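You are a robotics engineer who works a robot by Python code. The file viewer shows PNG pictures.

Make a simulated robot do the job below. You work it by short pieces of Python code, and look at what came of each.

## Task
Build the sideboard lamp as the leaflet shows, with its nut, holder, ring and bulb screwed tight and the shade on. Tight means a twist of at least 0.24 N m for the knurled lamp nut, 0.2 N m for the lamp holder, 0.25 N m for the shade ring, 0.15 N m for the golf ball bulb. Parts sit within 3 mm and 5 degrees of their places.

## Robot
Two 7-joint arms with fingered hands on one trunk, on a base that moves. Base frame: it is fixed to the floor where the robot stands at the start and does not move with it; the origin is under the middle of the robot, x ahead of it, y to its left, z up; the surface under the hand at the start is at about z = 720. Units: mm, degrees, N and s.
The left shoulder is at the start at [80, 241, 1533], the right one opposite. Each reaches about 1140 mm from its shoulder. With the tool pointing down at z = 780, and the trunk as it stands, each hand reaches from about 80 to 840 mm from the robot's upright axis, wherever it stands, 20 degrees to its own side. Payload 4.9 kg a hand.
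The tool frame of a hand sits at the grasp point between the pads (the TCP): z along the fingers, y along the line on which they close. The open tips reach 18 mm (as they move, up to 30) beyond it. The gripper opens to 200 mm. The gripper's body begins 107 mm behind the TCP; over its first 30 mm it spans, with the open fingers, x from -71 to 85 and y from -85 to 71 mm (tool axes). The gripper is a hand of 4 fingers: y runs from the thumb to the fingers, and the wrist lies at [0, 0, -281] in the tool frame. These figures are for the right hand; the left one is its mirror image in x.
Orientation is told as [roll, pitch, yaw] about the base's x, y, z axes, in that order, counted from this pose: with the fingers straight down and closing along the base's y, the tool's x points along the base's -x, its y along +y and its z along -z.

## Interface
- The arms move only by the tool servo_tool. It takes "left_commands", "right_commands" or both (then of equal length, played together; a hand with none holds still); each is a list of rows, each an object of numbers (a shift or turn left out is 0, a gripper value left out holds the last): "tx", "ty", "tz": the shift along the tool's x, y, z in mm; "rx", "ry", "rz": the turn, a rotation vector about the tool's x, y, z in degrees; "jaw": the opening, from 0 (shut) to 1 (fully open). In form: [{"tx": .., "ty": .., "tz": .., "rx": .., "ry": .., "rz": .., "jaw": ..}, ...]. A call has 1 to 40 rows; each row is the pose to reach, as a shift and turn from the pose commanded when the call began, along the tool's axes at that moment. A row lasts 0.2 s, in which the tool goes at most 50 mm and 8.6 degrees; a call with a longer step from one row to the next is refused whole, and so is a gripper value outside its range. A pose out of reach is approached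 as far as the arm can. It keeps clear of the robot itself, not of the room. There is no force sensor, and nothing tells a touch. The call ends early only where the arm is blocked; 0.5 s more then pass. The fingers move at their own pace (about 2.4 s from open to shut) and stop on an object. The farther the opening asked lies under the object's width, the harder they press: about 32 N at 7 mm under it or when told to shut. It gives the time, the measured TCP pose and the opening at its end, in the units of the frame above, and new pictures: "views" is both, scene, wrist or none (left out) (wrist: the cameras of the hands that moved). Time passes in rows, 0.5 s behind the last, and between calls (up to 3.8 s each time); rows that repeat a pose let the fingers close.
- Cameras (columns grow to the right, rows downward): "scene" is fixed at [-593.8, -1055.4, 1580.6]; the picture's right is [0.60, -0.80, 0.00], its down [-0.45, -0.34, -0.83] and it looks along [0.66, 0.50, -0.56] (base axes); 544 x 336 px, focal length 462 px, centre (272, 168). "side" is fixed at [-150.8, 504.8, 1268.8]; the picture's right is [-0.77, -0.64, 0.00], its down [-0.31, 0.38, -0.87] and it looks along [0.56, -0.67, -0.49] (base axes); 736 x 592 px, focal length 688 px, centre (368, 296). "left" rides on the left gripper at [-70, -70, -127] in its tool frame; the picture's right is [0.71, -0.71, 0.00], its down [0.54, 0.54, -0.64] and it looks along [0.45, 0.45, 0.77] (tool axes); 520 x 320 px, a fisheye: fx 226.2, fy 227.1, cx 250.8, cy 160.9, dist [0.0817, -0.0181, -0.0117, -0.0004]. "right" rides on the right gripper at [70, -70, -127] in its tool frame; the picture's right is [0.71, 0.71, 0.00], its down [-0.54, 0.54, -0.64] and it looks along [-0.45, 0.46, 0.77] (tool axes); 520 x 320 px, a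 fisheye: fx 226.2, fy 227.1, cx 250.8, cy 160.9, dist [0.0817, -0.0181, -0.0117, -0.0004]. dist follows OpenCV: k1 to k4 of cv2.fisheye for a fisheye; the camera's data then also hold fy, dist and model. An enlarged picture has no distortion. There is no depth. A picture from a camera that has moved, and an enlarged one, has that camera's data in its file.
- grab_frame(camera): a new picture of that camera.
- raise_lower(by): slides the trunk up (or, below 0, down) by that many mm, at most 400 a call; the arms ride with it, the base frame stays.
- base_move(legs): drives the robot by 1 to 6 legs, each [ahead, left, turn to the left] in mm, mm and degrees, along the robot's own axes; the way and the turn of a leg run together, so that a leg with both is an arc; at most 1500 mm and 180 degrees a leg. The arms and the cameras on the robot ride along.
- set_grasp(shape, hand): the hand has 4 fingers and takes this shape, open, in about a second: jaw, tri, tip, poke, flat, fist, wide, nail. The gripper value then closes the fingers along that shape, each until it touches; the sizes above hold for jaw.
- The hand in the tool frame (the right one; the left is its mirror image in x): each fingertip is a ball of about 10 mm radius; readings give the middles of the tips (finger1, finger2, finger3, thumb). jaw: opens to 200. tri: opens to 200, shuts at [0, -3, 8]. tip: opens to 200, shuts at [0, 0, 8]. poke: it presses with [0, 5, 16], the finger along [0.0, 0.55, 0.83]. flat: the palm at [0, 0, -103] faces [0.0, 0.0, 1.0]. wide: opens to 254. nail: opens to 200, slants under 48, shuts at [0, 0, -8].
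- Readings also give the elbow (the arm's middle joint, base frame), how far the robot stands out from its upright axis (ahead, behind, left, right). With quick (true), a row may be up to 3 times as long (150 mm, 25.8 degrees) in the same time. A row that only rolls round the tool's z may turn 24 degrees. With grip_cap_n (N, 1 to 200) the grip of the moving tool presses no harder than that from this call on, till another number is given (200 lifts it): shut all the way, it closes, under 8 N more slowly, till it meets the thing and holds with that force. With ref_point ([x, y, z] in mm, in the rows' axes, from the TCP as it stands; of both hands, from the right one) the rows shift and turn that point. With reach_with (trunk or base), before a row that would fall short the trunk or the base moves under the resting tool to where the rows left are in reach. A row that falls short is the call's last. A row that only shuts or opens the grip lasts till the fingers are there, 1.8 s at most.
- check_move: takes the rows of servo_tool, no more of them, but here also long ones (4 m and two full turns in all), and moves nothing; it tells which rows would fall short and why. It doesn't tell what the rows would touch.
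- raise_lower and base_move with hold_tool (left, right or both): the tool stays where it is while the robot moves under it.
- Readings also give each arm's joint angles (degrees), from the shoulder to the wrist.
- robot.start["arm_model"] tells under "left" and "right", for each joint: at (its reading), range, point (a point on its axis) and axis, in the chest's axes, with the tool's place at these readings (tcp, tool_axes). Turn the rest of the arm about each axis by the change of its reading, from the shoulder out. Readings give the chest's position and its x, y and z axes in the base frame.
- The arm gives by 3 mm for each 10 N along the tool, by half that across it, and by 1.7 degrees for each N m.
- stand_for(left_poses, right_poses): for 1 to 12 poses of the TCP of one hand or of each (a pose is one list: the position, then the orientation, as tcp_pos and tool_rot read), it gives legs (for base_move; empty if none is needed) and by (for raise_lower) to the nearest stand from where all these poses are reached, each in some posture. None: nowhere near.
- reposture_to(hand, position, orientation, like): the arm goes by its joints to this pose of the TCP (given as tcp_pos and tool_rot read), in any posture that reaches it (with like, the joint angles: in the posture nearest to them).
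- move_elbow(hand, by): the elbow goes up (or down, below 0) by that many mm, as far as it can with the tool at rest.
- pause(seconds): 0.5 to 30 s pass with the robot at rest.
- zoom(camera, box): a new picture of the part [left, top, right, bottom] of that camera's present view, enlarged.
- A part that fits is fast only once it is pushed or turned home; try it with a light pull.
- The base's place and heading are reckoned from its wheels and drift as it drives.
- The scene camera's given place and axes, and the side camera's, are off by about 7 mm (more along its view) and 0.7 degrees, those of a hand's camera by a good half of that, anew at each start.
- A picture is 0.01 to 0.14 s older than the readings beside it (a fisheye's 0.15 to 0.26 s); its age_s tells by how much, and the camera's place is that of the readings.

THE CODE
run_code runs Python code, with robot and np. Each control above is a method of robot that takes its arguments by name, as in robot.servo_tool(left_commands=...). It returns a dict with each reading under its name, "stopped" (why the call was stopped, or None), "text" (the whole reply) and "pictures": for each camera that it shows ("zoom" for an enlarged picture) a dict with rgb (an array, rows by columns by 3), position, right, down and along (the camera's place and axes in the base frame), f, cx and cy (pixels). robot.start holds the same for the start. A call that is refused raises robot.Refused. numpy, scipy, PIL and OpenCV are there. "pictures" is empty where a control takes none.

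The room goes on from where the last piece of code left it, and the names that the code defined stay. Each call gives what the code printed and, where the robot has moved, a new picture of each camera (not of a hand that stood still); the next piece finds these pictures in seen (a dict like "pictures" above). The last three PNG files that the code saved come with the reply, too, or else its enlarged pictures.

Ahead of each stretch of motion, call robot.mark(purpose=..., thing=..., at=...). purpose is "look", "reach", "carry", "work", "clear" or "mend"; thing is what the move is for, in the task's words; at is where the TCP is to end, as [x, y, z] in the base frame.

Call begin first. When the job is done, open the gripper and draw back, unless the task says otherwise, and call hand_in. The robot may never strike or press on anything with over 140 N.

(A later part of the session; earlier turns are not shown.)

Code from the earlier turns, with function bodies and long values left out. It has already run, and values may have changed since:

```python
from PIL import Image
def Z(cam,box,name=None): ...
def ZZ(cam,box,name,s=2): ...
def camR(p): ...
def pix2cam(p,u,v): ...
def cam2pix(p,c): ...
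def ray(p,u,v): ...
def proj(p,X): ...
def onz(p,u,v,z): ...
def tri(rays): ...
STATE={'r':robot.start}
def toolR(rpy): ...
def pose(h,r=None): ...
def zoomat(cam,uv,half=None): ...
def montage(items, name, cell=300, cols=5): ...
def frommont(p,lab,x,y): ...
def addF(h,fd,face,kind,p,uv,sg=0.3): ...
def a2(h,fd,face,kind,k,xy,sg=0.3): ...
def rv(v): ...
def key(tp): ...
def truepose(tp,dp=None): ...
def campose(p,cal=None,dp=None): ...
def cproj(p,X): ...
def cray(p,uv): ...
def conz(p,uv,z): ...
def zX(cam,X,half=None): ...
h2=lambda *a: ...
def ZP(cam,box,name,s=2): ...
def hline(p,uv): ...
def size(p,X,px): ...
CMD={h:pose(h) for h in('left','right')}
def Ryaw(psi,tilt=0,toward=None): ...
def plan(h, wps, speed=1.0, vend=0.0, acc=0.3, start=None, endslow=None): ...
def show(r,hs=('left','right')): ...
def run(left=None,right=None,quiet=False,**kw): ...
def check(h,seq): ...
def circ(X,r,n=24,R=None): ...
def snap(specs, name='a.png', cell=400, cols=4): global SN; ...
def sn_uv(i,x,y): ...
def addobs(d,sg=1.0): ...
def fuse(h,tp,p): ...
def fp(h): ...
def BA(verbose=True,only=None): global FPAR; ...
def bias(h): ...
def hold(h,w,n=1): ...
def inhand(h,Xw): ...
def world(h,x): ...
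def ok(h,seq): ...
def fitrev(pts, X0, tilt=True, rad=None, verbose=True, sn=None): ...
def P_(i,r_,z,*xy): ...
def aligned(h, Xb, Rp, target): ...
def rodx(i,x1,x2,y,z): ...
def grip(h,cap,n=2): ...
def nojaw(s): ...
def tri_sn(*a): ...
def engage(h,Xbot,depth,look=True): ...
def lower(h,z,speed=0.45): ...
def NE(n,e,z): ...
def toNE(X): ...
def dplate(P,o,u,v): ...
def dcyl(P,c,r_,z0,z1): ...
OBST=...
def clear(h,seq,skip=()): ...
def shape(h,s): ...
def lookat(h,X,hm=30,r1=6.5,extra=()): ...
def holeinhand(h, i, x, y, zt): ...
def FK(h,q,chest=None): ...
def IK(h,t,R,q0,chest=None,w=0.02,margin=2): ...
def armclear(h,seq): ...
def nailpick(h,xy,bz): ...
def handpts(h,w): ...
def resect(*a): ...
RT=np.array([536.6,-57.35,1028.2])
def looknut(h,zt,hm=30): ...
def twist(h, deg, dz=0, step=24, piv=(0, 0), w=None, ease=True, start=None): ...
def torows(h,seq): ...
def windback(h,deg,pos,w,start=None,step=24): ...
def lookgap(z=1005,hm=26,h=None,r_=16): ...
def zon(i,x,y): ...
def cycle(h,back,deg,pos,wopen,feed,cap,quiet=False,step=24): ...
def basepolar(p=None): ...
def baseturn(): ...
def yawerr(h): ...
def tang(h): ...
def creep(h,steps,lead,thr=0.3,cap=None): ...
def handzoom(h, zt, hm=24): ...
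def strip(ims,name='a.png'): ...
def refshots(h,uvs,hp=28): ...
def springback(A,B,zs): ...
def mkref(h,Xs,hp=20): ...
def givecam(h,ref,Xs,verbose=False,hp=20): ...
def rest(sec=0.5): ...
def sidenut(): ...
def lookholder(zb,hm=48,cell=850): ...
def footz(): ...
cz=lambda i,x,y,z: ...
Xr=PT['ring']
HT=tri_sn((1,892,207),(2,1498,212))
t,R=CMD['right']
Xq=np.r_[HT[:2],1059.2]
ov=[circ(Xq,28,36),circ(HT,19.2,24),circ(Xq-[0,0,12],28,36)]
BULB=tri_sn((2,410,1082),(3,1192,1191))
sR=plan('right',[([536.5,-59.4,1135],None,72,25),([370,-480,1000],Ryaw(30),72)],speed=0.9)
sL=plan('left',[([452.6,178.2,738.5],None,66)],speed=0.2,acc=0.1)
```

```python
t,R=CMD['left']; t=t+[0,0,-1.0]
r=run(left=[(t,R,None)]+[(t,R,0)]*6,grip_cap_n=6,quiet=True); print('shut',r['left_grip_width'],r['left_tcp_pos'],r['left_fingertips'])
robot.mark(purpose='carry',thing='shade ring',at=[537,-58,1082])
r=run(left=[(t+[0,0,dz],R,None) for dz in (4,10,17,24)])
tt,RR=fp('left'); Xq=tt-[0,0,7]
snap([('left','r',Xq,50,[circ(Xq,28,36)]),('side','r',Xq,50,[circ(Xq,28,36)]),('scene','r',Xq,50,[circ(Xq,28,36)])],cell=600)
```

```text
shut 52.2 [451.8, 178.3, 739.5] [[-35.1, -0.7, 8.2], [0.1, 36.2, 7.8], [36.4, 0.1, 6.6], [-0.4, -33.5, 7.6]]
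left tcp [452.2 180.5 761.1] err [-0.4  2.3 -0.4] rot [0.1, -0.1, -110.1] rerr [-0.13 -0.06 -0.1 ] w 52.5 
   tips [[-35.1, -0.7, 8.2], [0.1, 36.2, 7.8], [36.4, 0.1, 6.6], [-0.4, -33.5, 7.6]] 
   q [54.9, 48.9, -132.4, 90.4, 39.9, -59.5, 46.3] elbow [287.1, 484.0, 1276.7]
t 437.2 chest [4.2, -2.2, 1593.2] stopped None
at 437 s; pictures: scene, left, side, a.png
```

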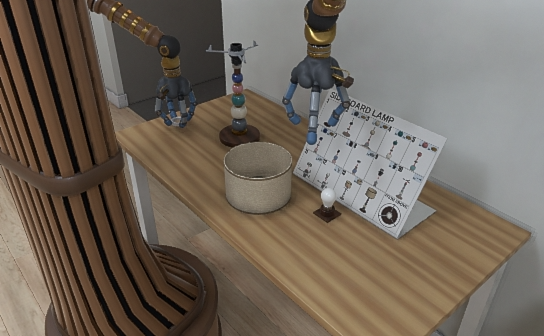

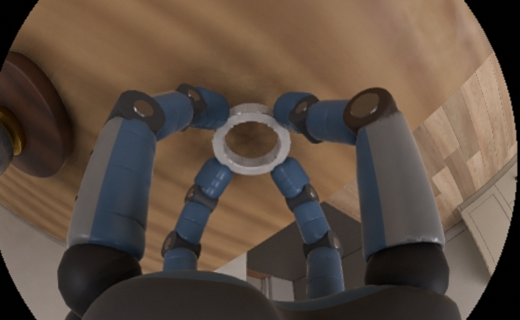

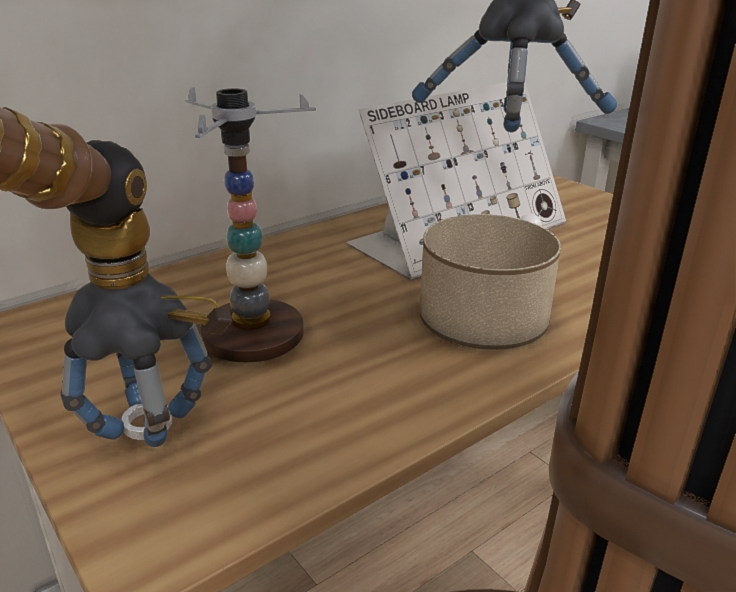

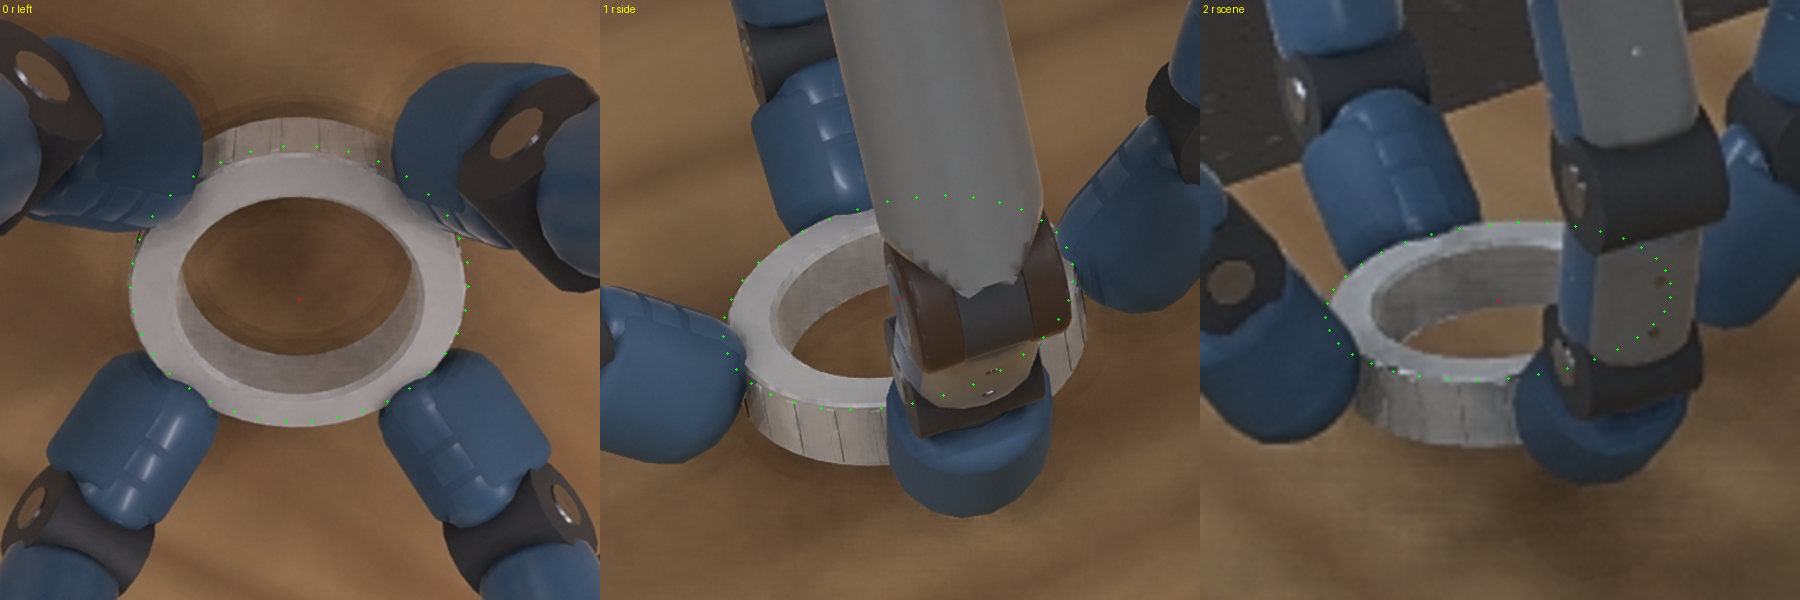

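```python
OBST.pop('ring',None); OBST['carrier']=lambda P:dcyl(P,RT,106,1046,1069)
s=nojaw(plan('left',[([450,182,1135],Ryaw(-65),None,70),([537.6,-59.7,1135],Ryaw(-20),None,22),([537.6,-59.7,1099],Ryaw(-20),None)],speed=0.7,acc=0.12))
clear('left',s); print(len(s))
def lookring(zt,hm=45):
    Xq=np.r_[HT[:2],zt]; ov=[circ(Xq,28,36),circ(HT,19.2,24)]
    snap([('side','c',Xq-[0,0,8],hm,ov),('scene','c',Xq-[0,0,8],hm,ov)],cell=800,cols=2)
if ok('left',s):
    r=run(left=s); print(bias('left')); lookring(1093)
```

```text
{'rod': (3.0, 26, [10.0, 0.0, 8.0]), 'carrier': (11.0, 26, [10.0, 0.0, 8.0])}
27
left tcp [ 538.4  -58.  1099.4] err [0.8 1.7 0.4] rot [-0.2, -0.1, -20.0] rerr [-0.22 -0.03 -0.  ] w 52.0 
   tips [[-34.1, 0.3, 8.0], [1.3, 35.6, 7.8], [36.4, 0.1, 6.6], [-0.4, -33.5, 7.6]] 
   q [23.0, 56.9, -91.5, 106.7, 57.6, -97.5, 151.8] elbow [441.4, 349.0, 1348.4]
t 443.1 chest [5.0, -3.3, 1594.1] stopped None
(array([1.13, 2.45, 0.9 ]), array([-0.2 ,  0.02, -0.02]))
at 443 s; pictures: scene, left, side, a.png
```

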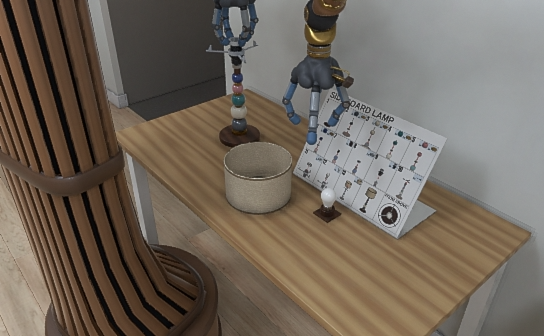

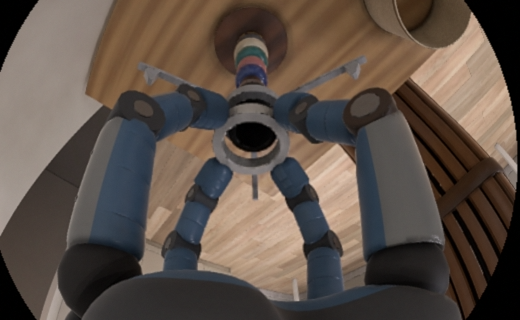

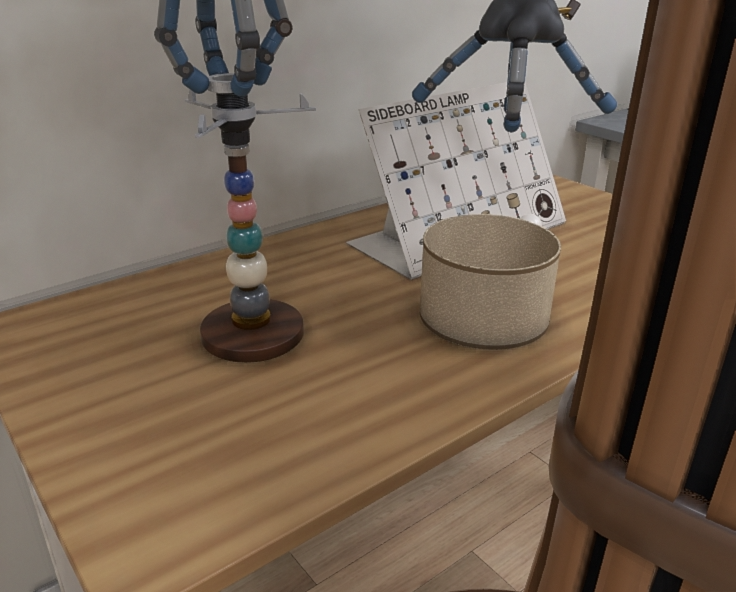

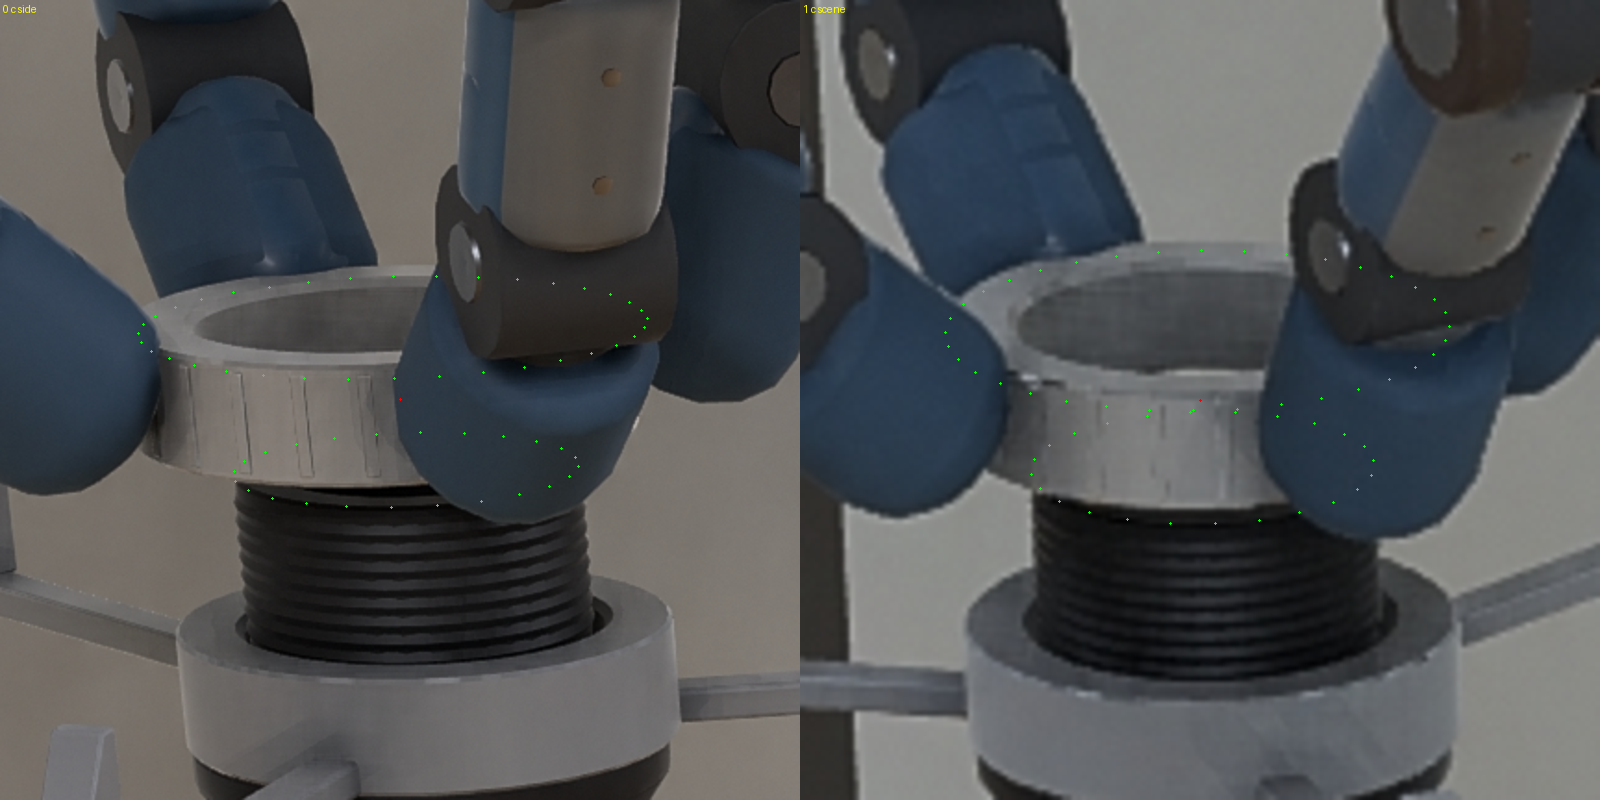

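```python
pts=P_(0,27.8,0,(150,308),(400,265),(280,274),(350,368),(220,359))+P_(1,27.8,0,(1200,241),(1000,279),(1180,398),(1050,384))+P_(0,27.8,-12,(350,486),(200,470),(142,448))+P_(1,27.8,-12,(1180,509),(1030,487))+P_(0,19.8,-0.8,(197,328),(400,286))+P_(1,19.8,-0.8,(1018,328),(1200,271))
Xf,Rf=fitrev(pts,np.r_[HT[:2],1094]); Xbot=Xf-Rf[:,2]*12; d=HT-Xbot; print(Xbot,d,inhand('left',Xf))
```

```text
fit [ 537.81  -56.71 1093.93   -0.45   -0.16] res [ 0.26 -0.17 -0.08  0.39  0.6   0.12  0.39 -0.06  0.15 -0.19  0.13 -0.16 -0.47 -0.09 -0.53 -0.23 -0.25  0.22]
[ 537.85  -56.81 1081.93] [-1.09 -0.75 -4.62] [1.05 0.21 5.97]
at 443 s; pictures: none, as the robot has not moved
```

```python
t,R=CMD['left']; t=t+np.r_[d[:2]*0.7,0]
r=run(left=[(t-[0,0,z],R,None) for z in (1,3,5,7,9,11)]); print(bias('left')); lookring(1083)
```

```text
left tcp [ 537.5  -57.3 1089.5] err [0.66 2.92 1.5 ] rot [-0.2, -0.1, -20.0] rerr [-0.22 -0.03 -0.  ] w 53.0 
   tips [[-35.5, -0.2, 7.7], [0.2, 35.4, 8.5], [34.6, 0.0, 7.2], [-0.4, -33.5, 7.6]] 
   q [23.2, 56.1, -92.2, 106.2, 56.5, -96.8, 151.5] elbow [438.5, 350.5, 1342.0]
t 444.7 chest [5.0, -3.4, 1594.1] stopped None
(array([0.58, 2.36, 1.58]), array([-0.2 , -0.02, -0.02]))
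at 445 s; pictures: scene, left, side, a.png
```

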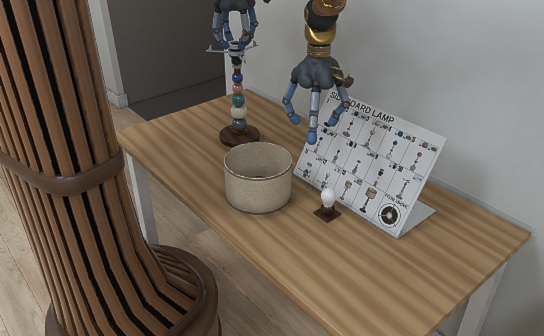

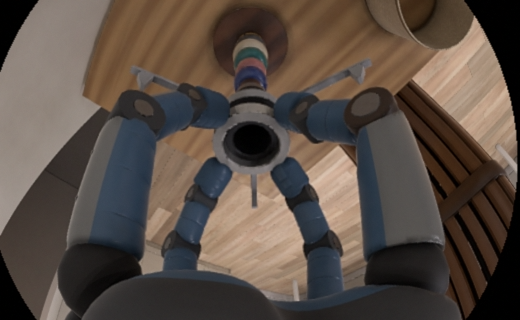

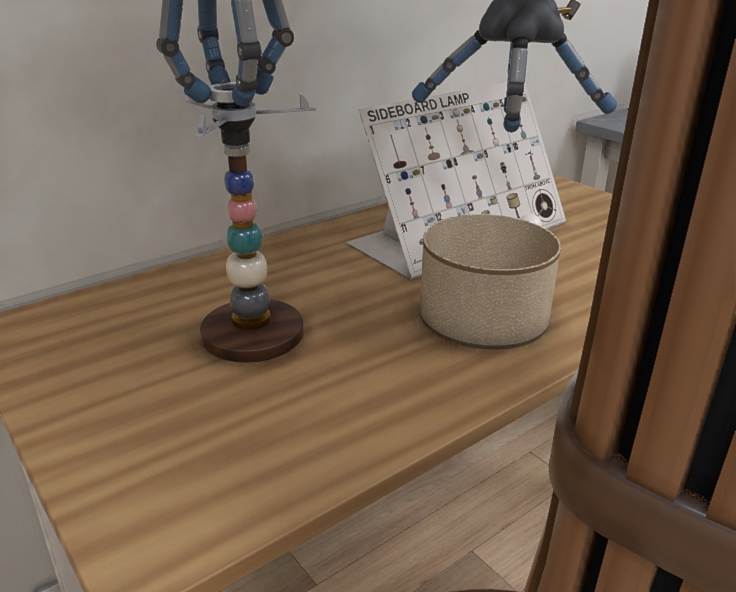

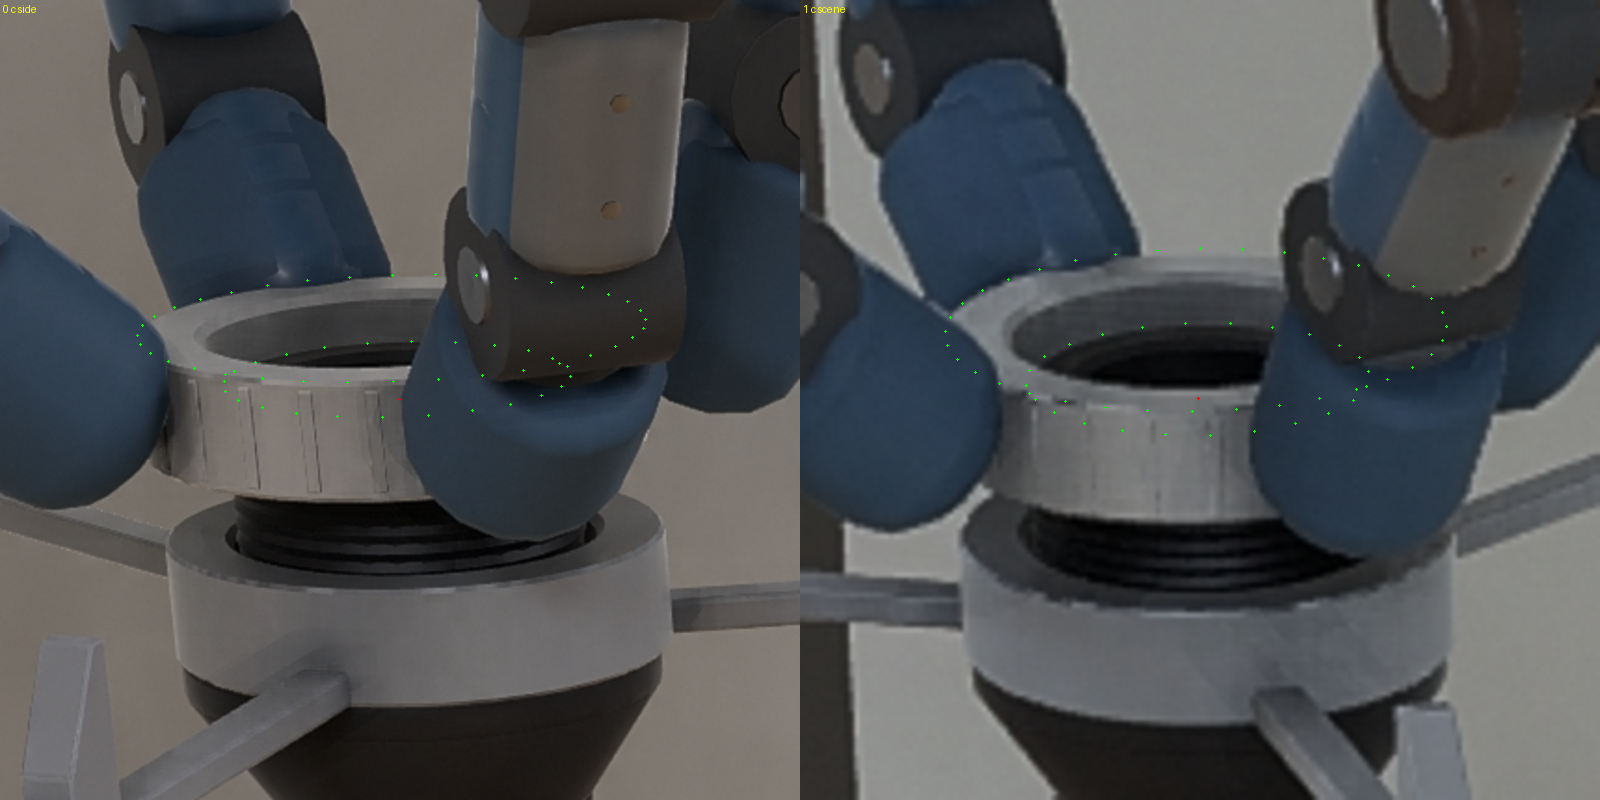

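```python
t,R=CMD['left']
r=run(left=[(t-[0,0,z],R,None) for z in (2,4,5.2,6.2)]); print(bias('left')); lookring(1077.7)
```

```text
left tcp [ 537.2  -57.7 1085.6] err [0.36 2.52 3.8 ] rot [-0.1, -0.3, -20.0] rerr [-0.2  -0.25 -0.  ] w 52.9 
   tips [[-34.3, -0.8, 7.8], [-0.8, 34.9, 7.1], [34.6, 0.0, 7.2], [0.4, -35.2, 6.6]] 
   q [23.2, 55.8, -92.4, 105.8, 56.1, -96.5, 151.1] elbow [434.7, 346.6, 1340.0]
t 445.7 chest [4.5, -3.0, 1593.4] stopped None
(array([0.63, 2.55, 4.14]), array([-0.17, -0.2 , -0.02]))
at 446 s; pictures: scene, left, side, a.png
```

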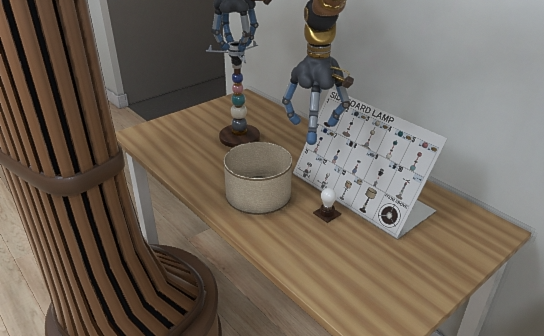

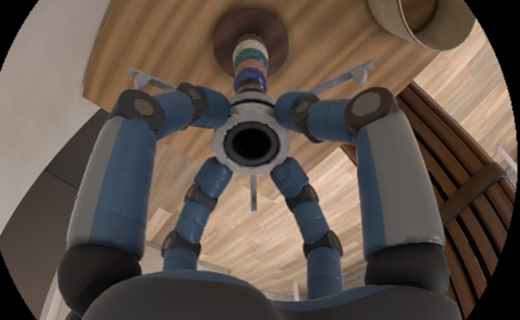

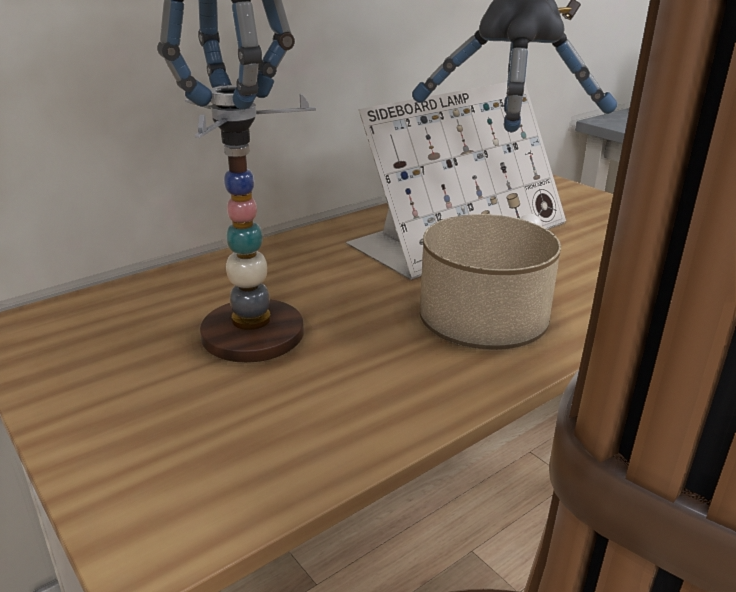

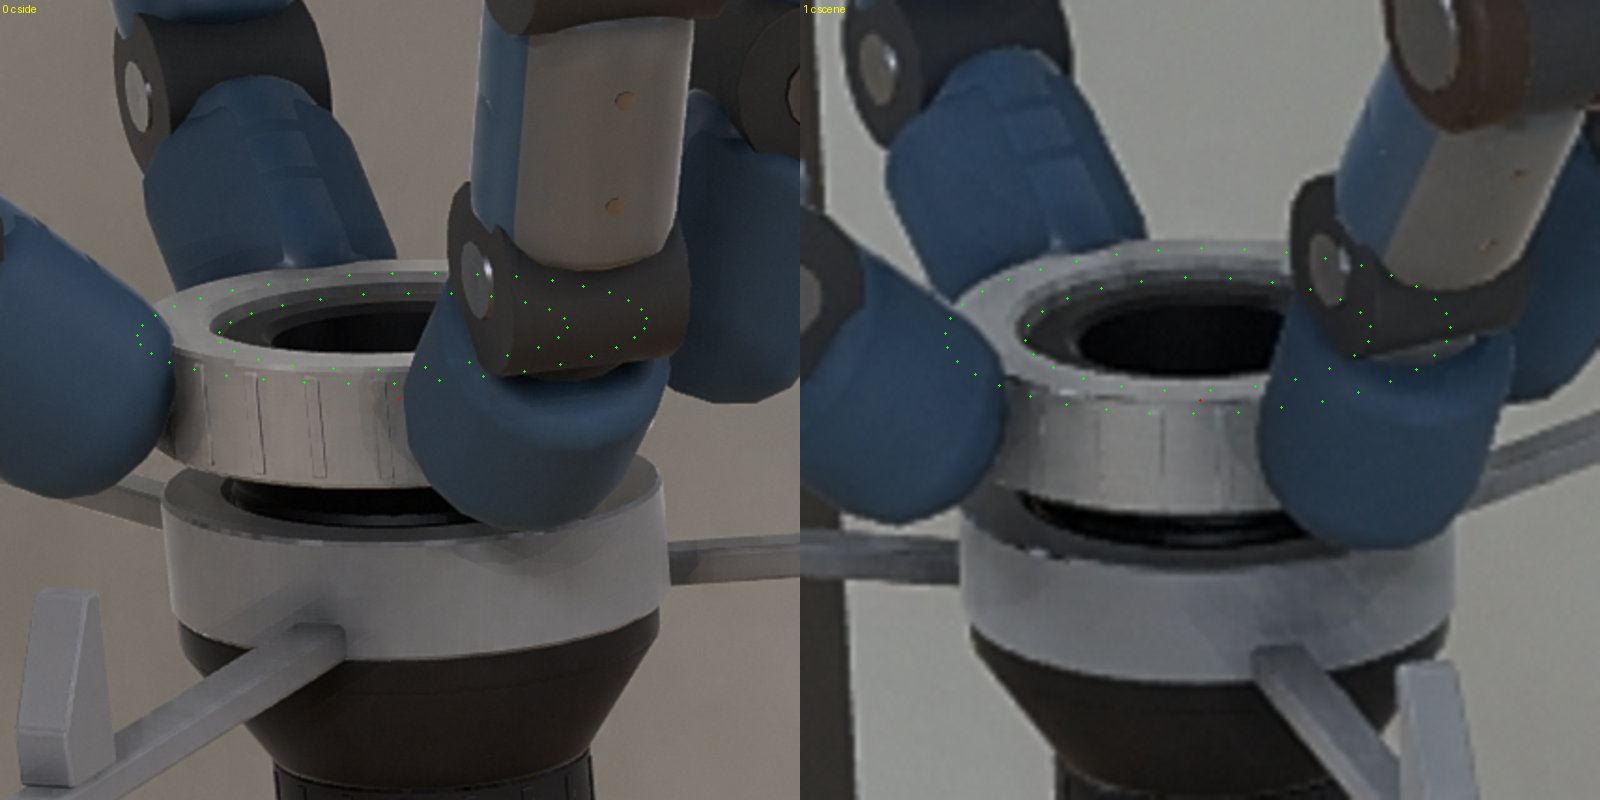

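```python
robot.mark(purpose='work',thing='shade ring',at=[537,-58,1077])
t,R=CMD['left']; s=twist('left',320,dz=0.8); d=np.array([537.0,-59.9,t[2]])-t
s=[(p+d*min(1,(i+1)/6),Q,j) for i,(p,Q,j) in enumerate(s)]
r=run(left=s); print(bias('left')); lookring(1076.9)
```

```text
left tcp [ 537.   -57.9 1083.4] err [0.  2.  2.4] rot [0.0, -0.1, 20.0] rerr [ 0.03 -0.09  0.  ] w 54.0 
   tips [[-35.1, -1.2, 7.0], [-0.8, 34.9, 7.1], [34.6, 0.0, 7.2], [0.4, -35.2, 6.6]] 
   q [13.0, 89.6, -120.0, 105.8, 80.2, -61.3, -154.4] elbow [520.3, 306.4, 1571.4]
t 449.1 chest [5.7, -3.1, 1592.5] stopped None
(array([-0.53,  2.21,  2.27]), array([ 0.08, -0.07,  0.  ]))
at 449 s; pictures: scene, left, side, a.png
```

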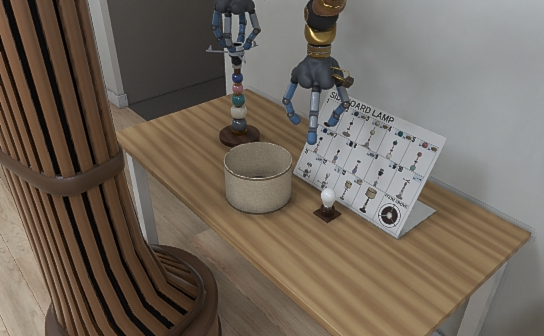

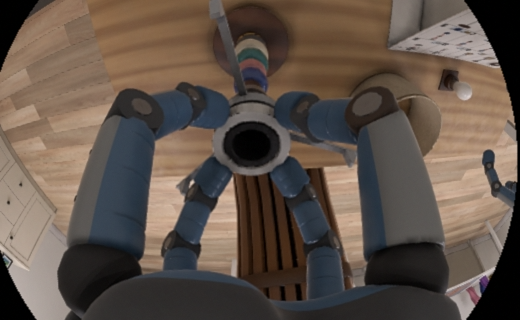

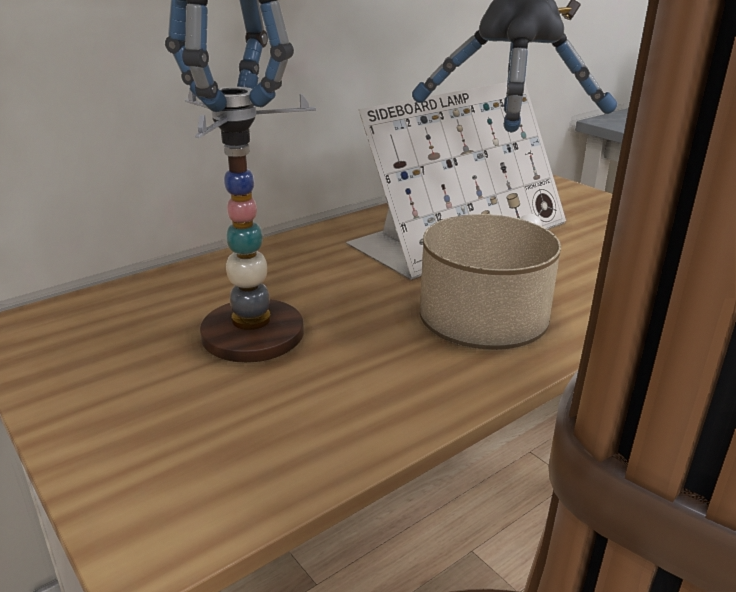

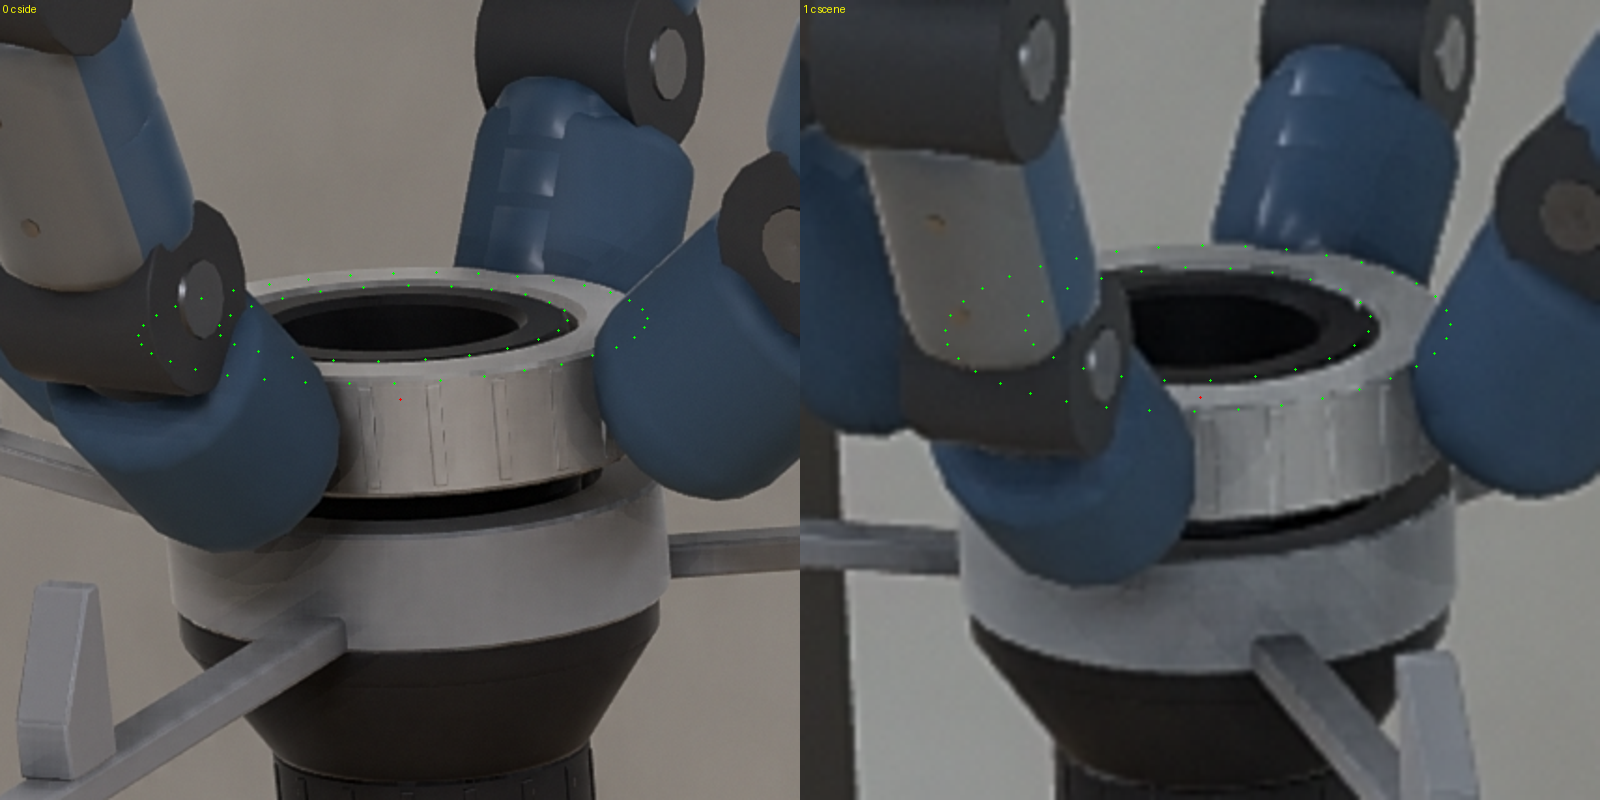

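```python
r=cycle('left',320,320,[537.0,-59.9,1080.2],66,1.8,8); print(bias('left'))
lookring(1075.2); Image.open('a.png').crop((0,200,800,700)).save('b.png')
if abs(yawerr('left'))<0.45 and tang('left')>-1.5:
    r=cycle('left',320,320,[537.0,-59.9,1078.4],66,1.8,8); print(bias('left')); lookring(1073.4)
```

```text
left tcp [ 538.1  -57.8 1078.1] err [ 1.1  2.1 -0.3] rot [0.0, -0.1, 20.0] rerr [ 0.03 -0.09  0.  ] w 50.3 
   tips [[-35.4, 0.4, 9.1], [0.1, 34.2, 8.0], [34.6, 0.2, 7.4], [0.1, -33.4, 8.5]] 
   q [12.5, 90.3, -120.8, 105.7, 80.8, -60.3, -154.3] elbow [526.8, 302.1, 1568.6]
t 458.7 chest [5.3, -2.7, 1589.9] stopped None
(array([0.63, 1.93, 0.19]), array([ 0.06, -0.11, -0.05]))
left tcp [ 538.3  -58.2 1078.4] err [1.3 1.7 1.8] rot [0.0, -0.1, 20.0] rerr [ 0.03 -0.09  0.  ] w 51.0 
   tips [[-37.0, 0.2, 7.8], [0.5, 35.9, 7.8], [35.0, -0.2, 8.0], [0.1, -33.4, 8.5]] 
   q [12.4, 89.9, -120.8, 105.4, 80.5, -60.4, -154.4] elbow [524.7, 305.9, 1569.6]
t 467.7 chest [5.6, -2.8, 1590.0] stopped None
(array([1.22, 2.03, 0.58]), array([ 0.06, -0.12, -0.  ]))
at 468 s; pictures: scene, left, side, b.png, a.png
```

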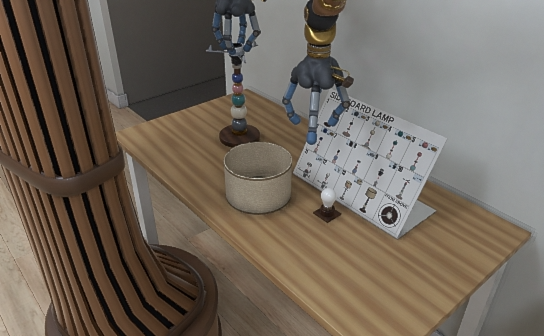

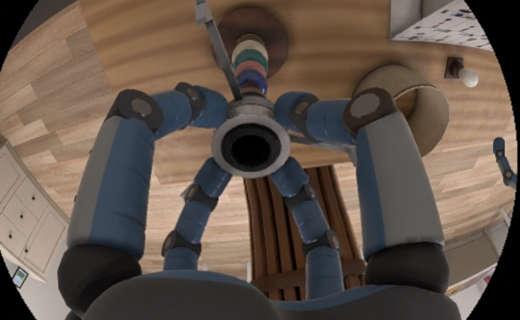

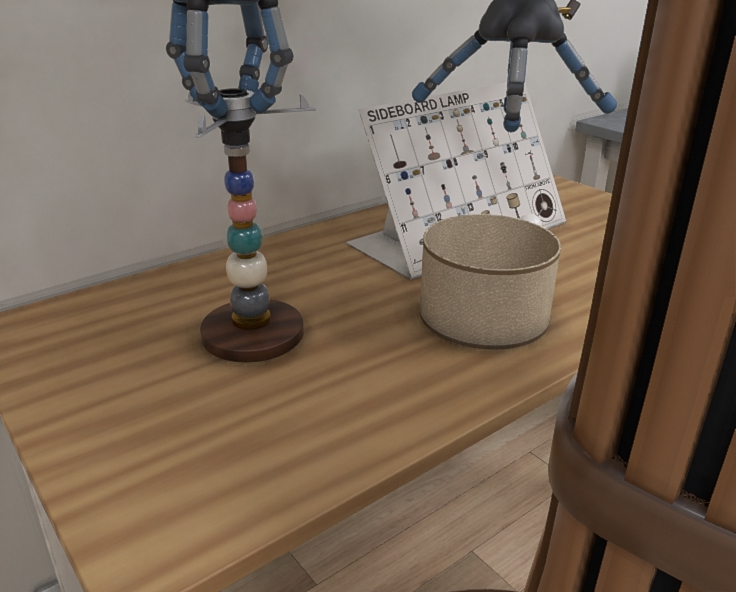

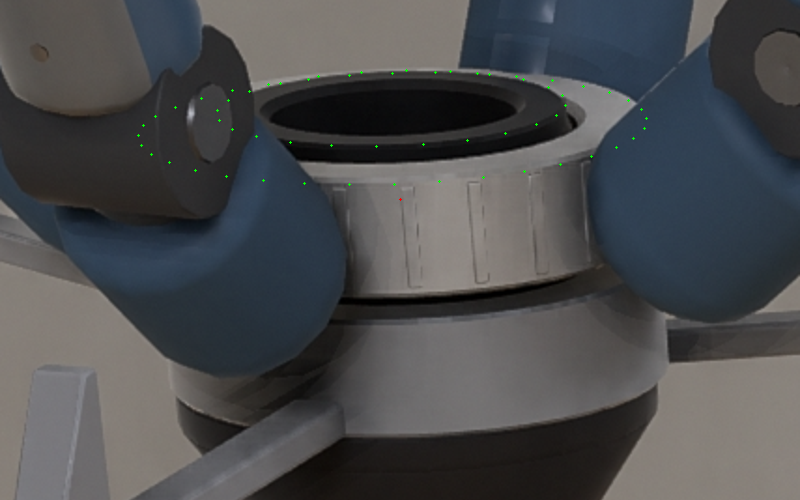

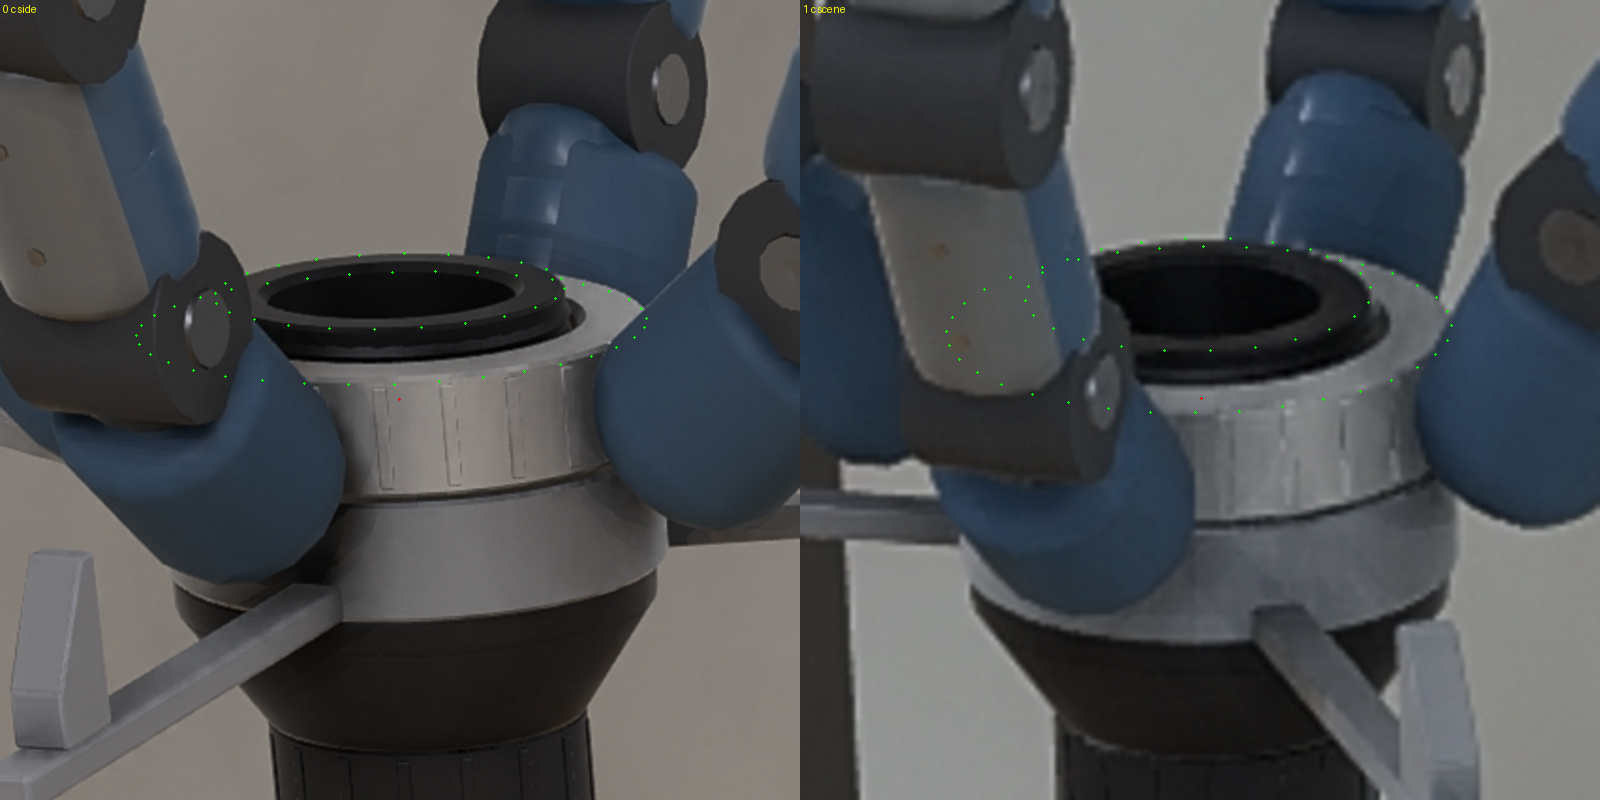

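```python
r=cycle('left',190,145,[536.6,-59.8,1077.6],66,0.7,8,step=18); rest(); print(yawerr('left'),tang('left'),bias('left'),baseturn()); lookring(1072.6)
```

```text
left tcp [ 538.1  -57.5 1077.4] err [1.5 2.3 0.5] rot [0.0, 0.1, 65.1] rerr [-0.09  0.04  0.1 ] w 47.0 
   tips [[-34.2, 1.1, 8.7], [0.8, 35.6, 7.5], [34.9, -0.9, 9.2], [0.3, -33.0, 9.2]] 
   q [13.8, 87.9, -118.8, 105.5, 79.2, -62.8, -110.0] elbow [521.6, 310.4, 1554.1]
t 474.4 chest [6.7, -1.9, 1591.5] stopped None
0.3000871141538052 -0.675 (array([1.59, 2.41, 0.2 ]), array([-0.1 ,  0.02,  0.25])) (-0.5, np.float64(0.99))
at 475 s; pictures: scene, left, side, base.png, a.png
```

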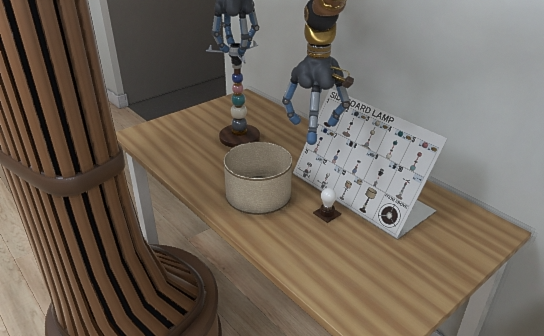

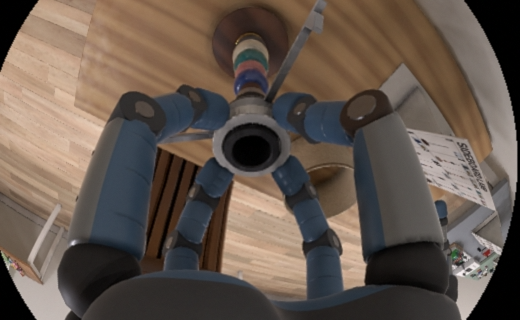

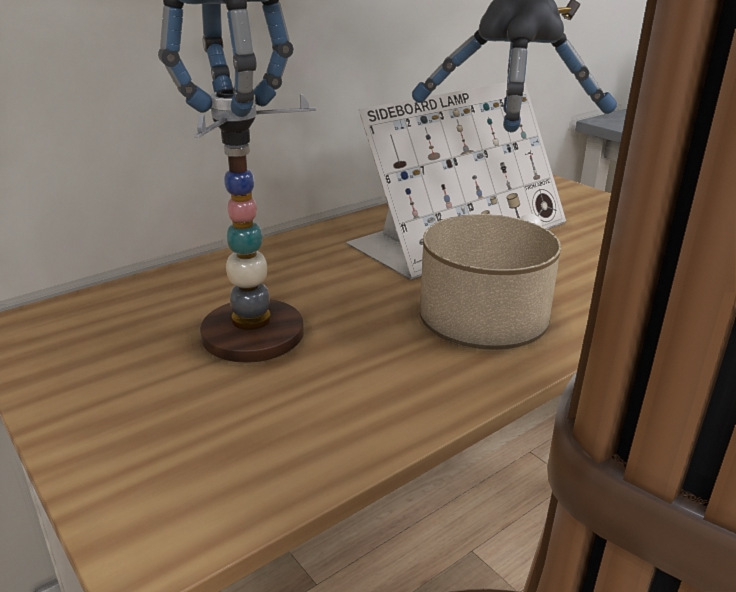

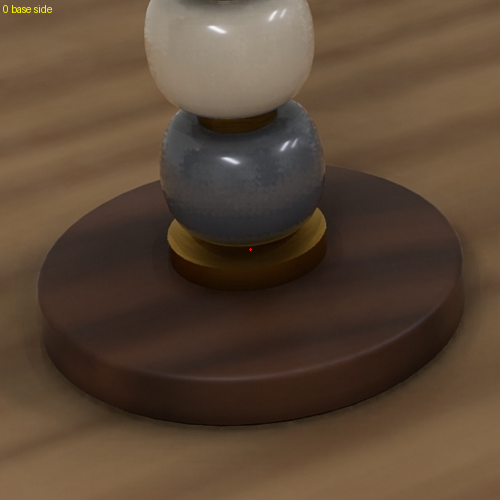

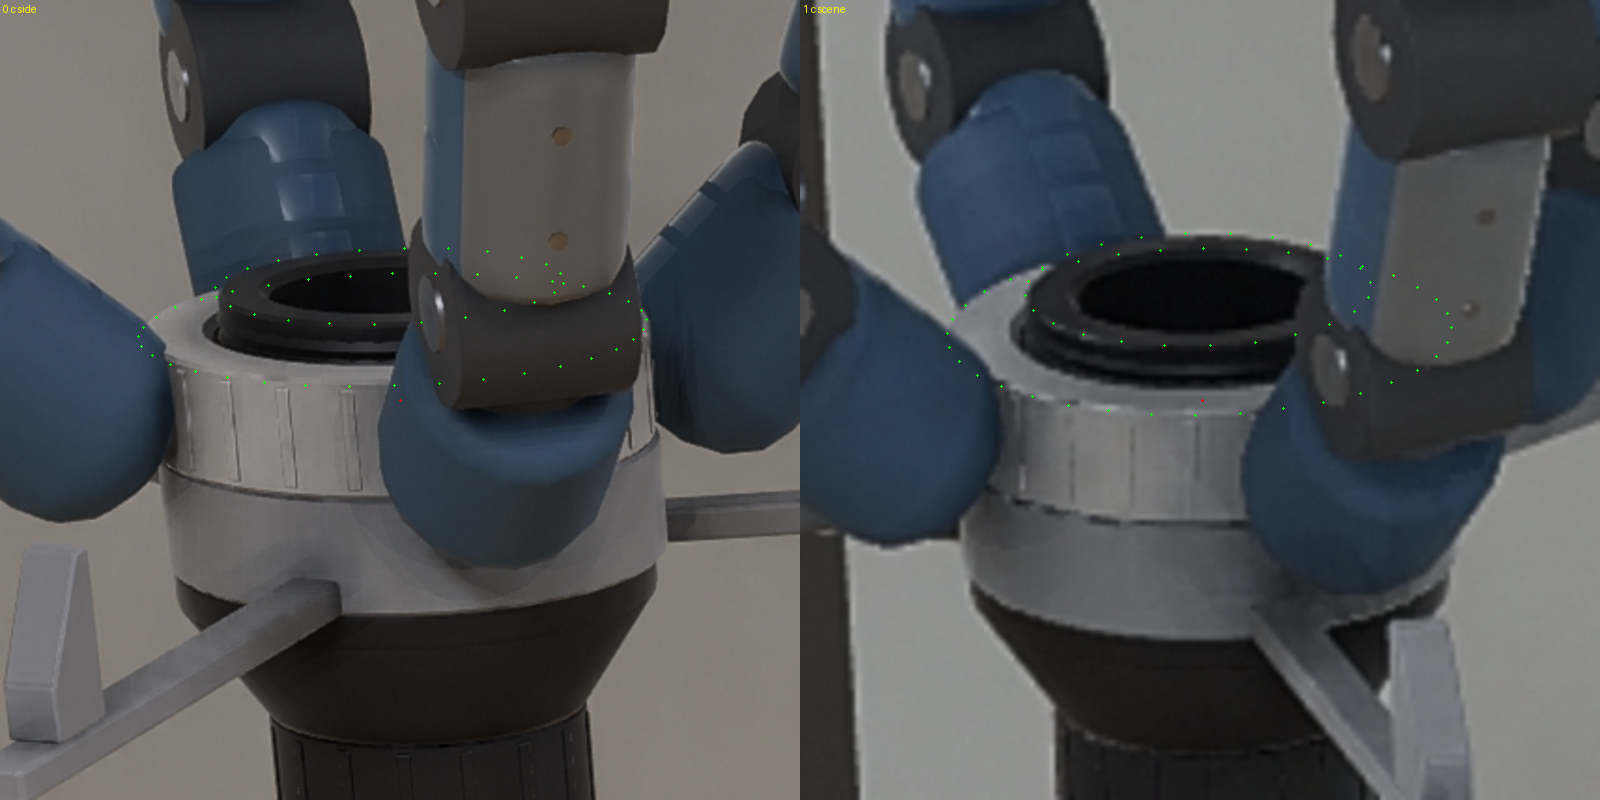

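```python
HZ=[handzoom('left',5,36).resize((450,450))]
r=run(left=twist('left',18,step=6,ease=False),quiet=True); rest(); print(yawerr('left'),tang('left'),STATE['r']['left_fingertips'],bias('left'),baseturn())
HZ.append(handzoom('left',5,36).resize((450,450))); strip(HZ,'b.png'); lookring(1072.6)
```

```text
0.7998244516773713 -1.6 [[-34.1, 2.2, 8.1], [2.3, 35.5, 7.9], [35.4, -2.2, 9.5], [0.3, -33.0, 9.2]] (array([1.18, 2.04, 1.29]), array([-0.09,  0.21,  0.8 ])) (-0.5, np.float64(0.99))
at 476 s; pictures: scene, left, side, hz.png, b.png, a.png
```

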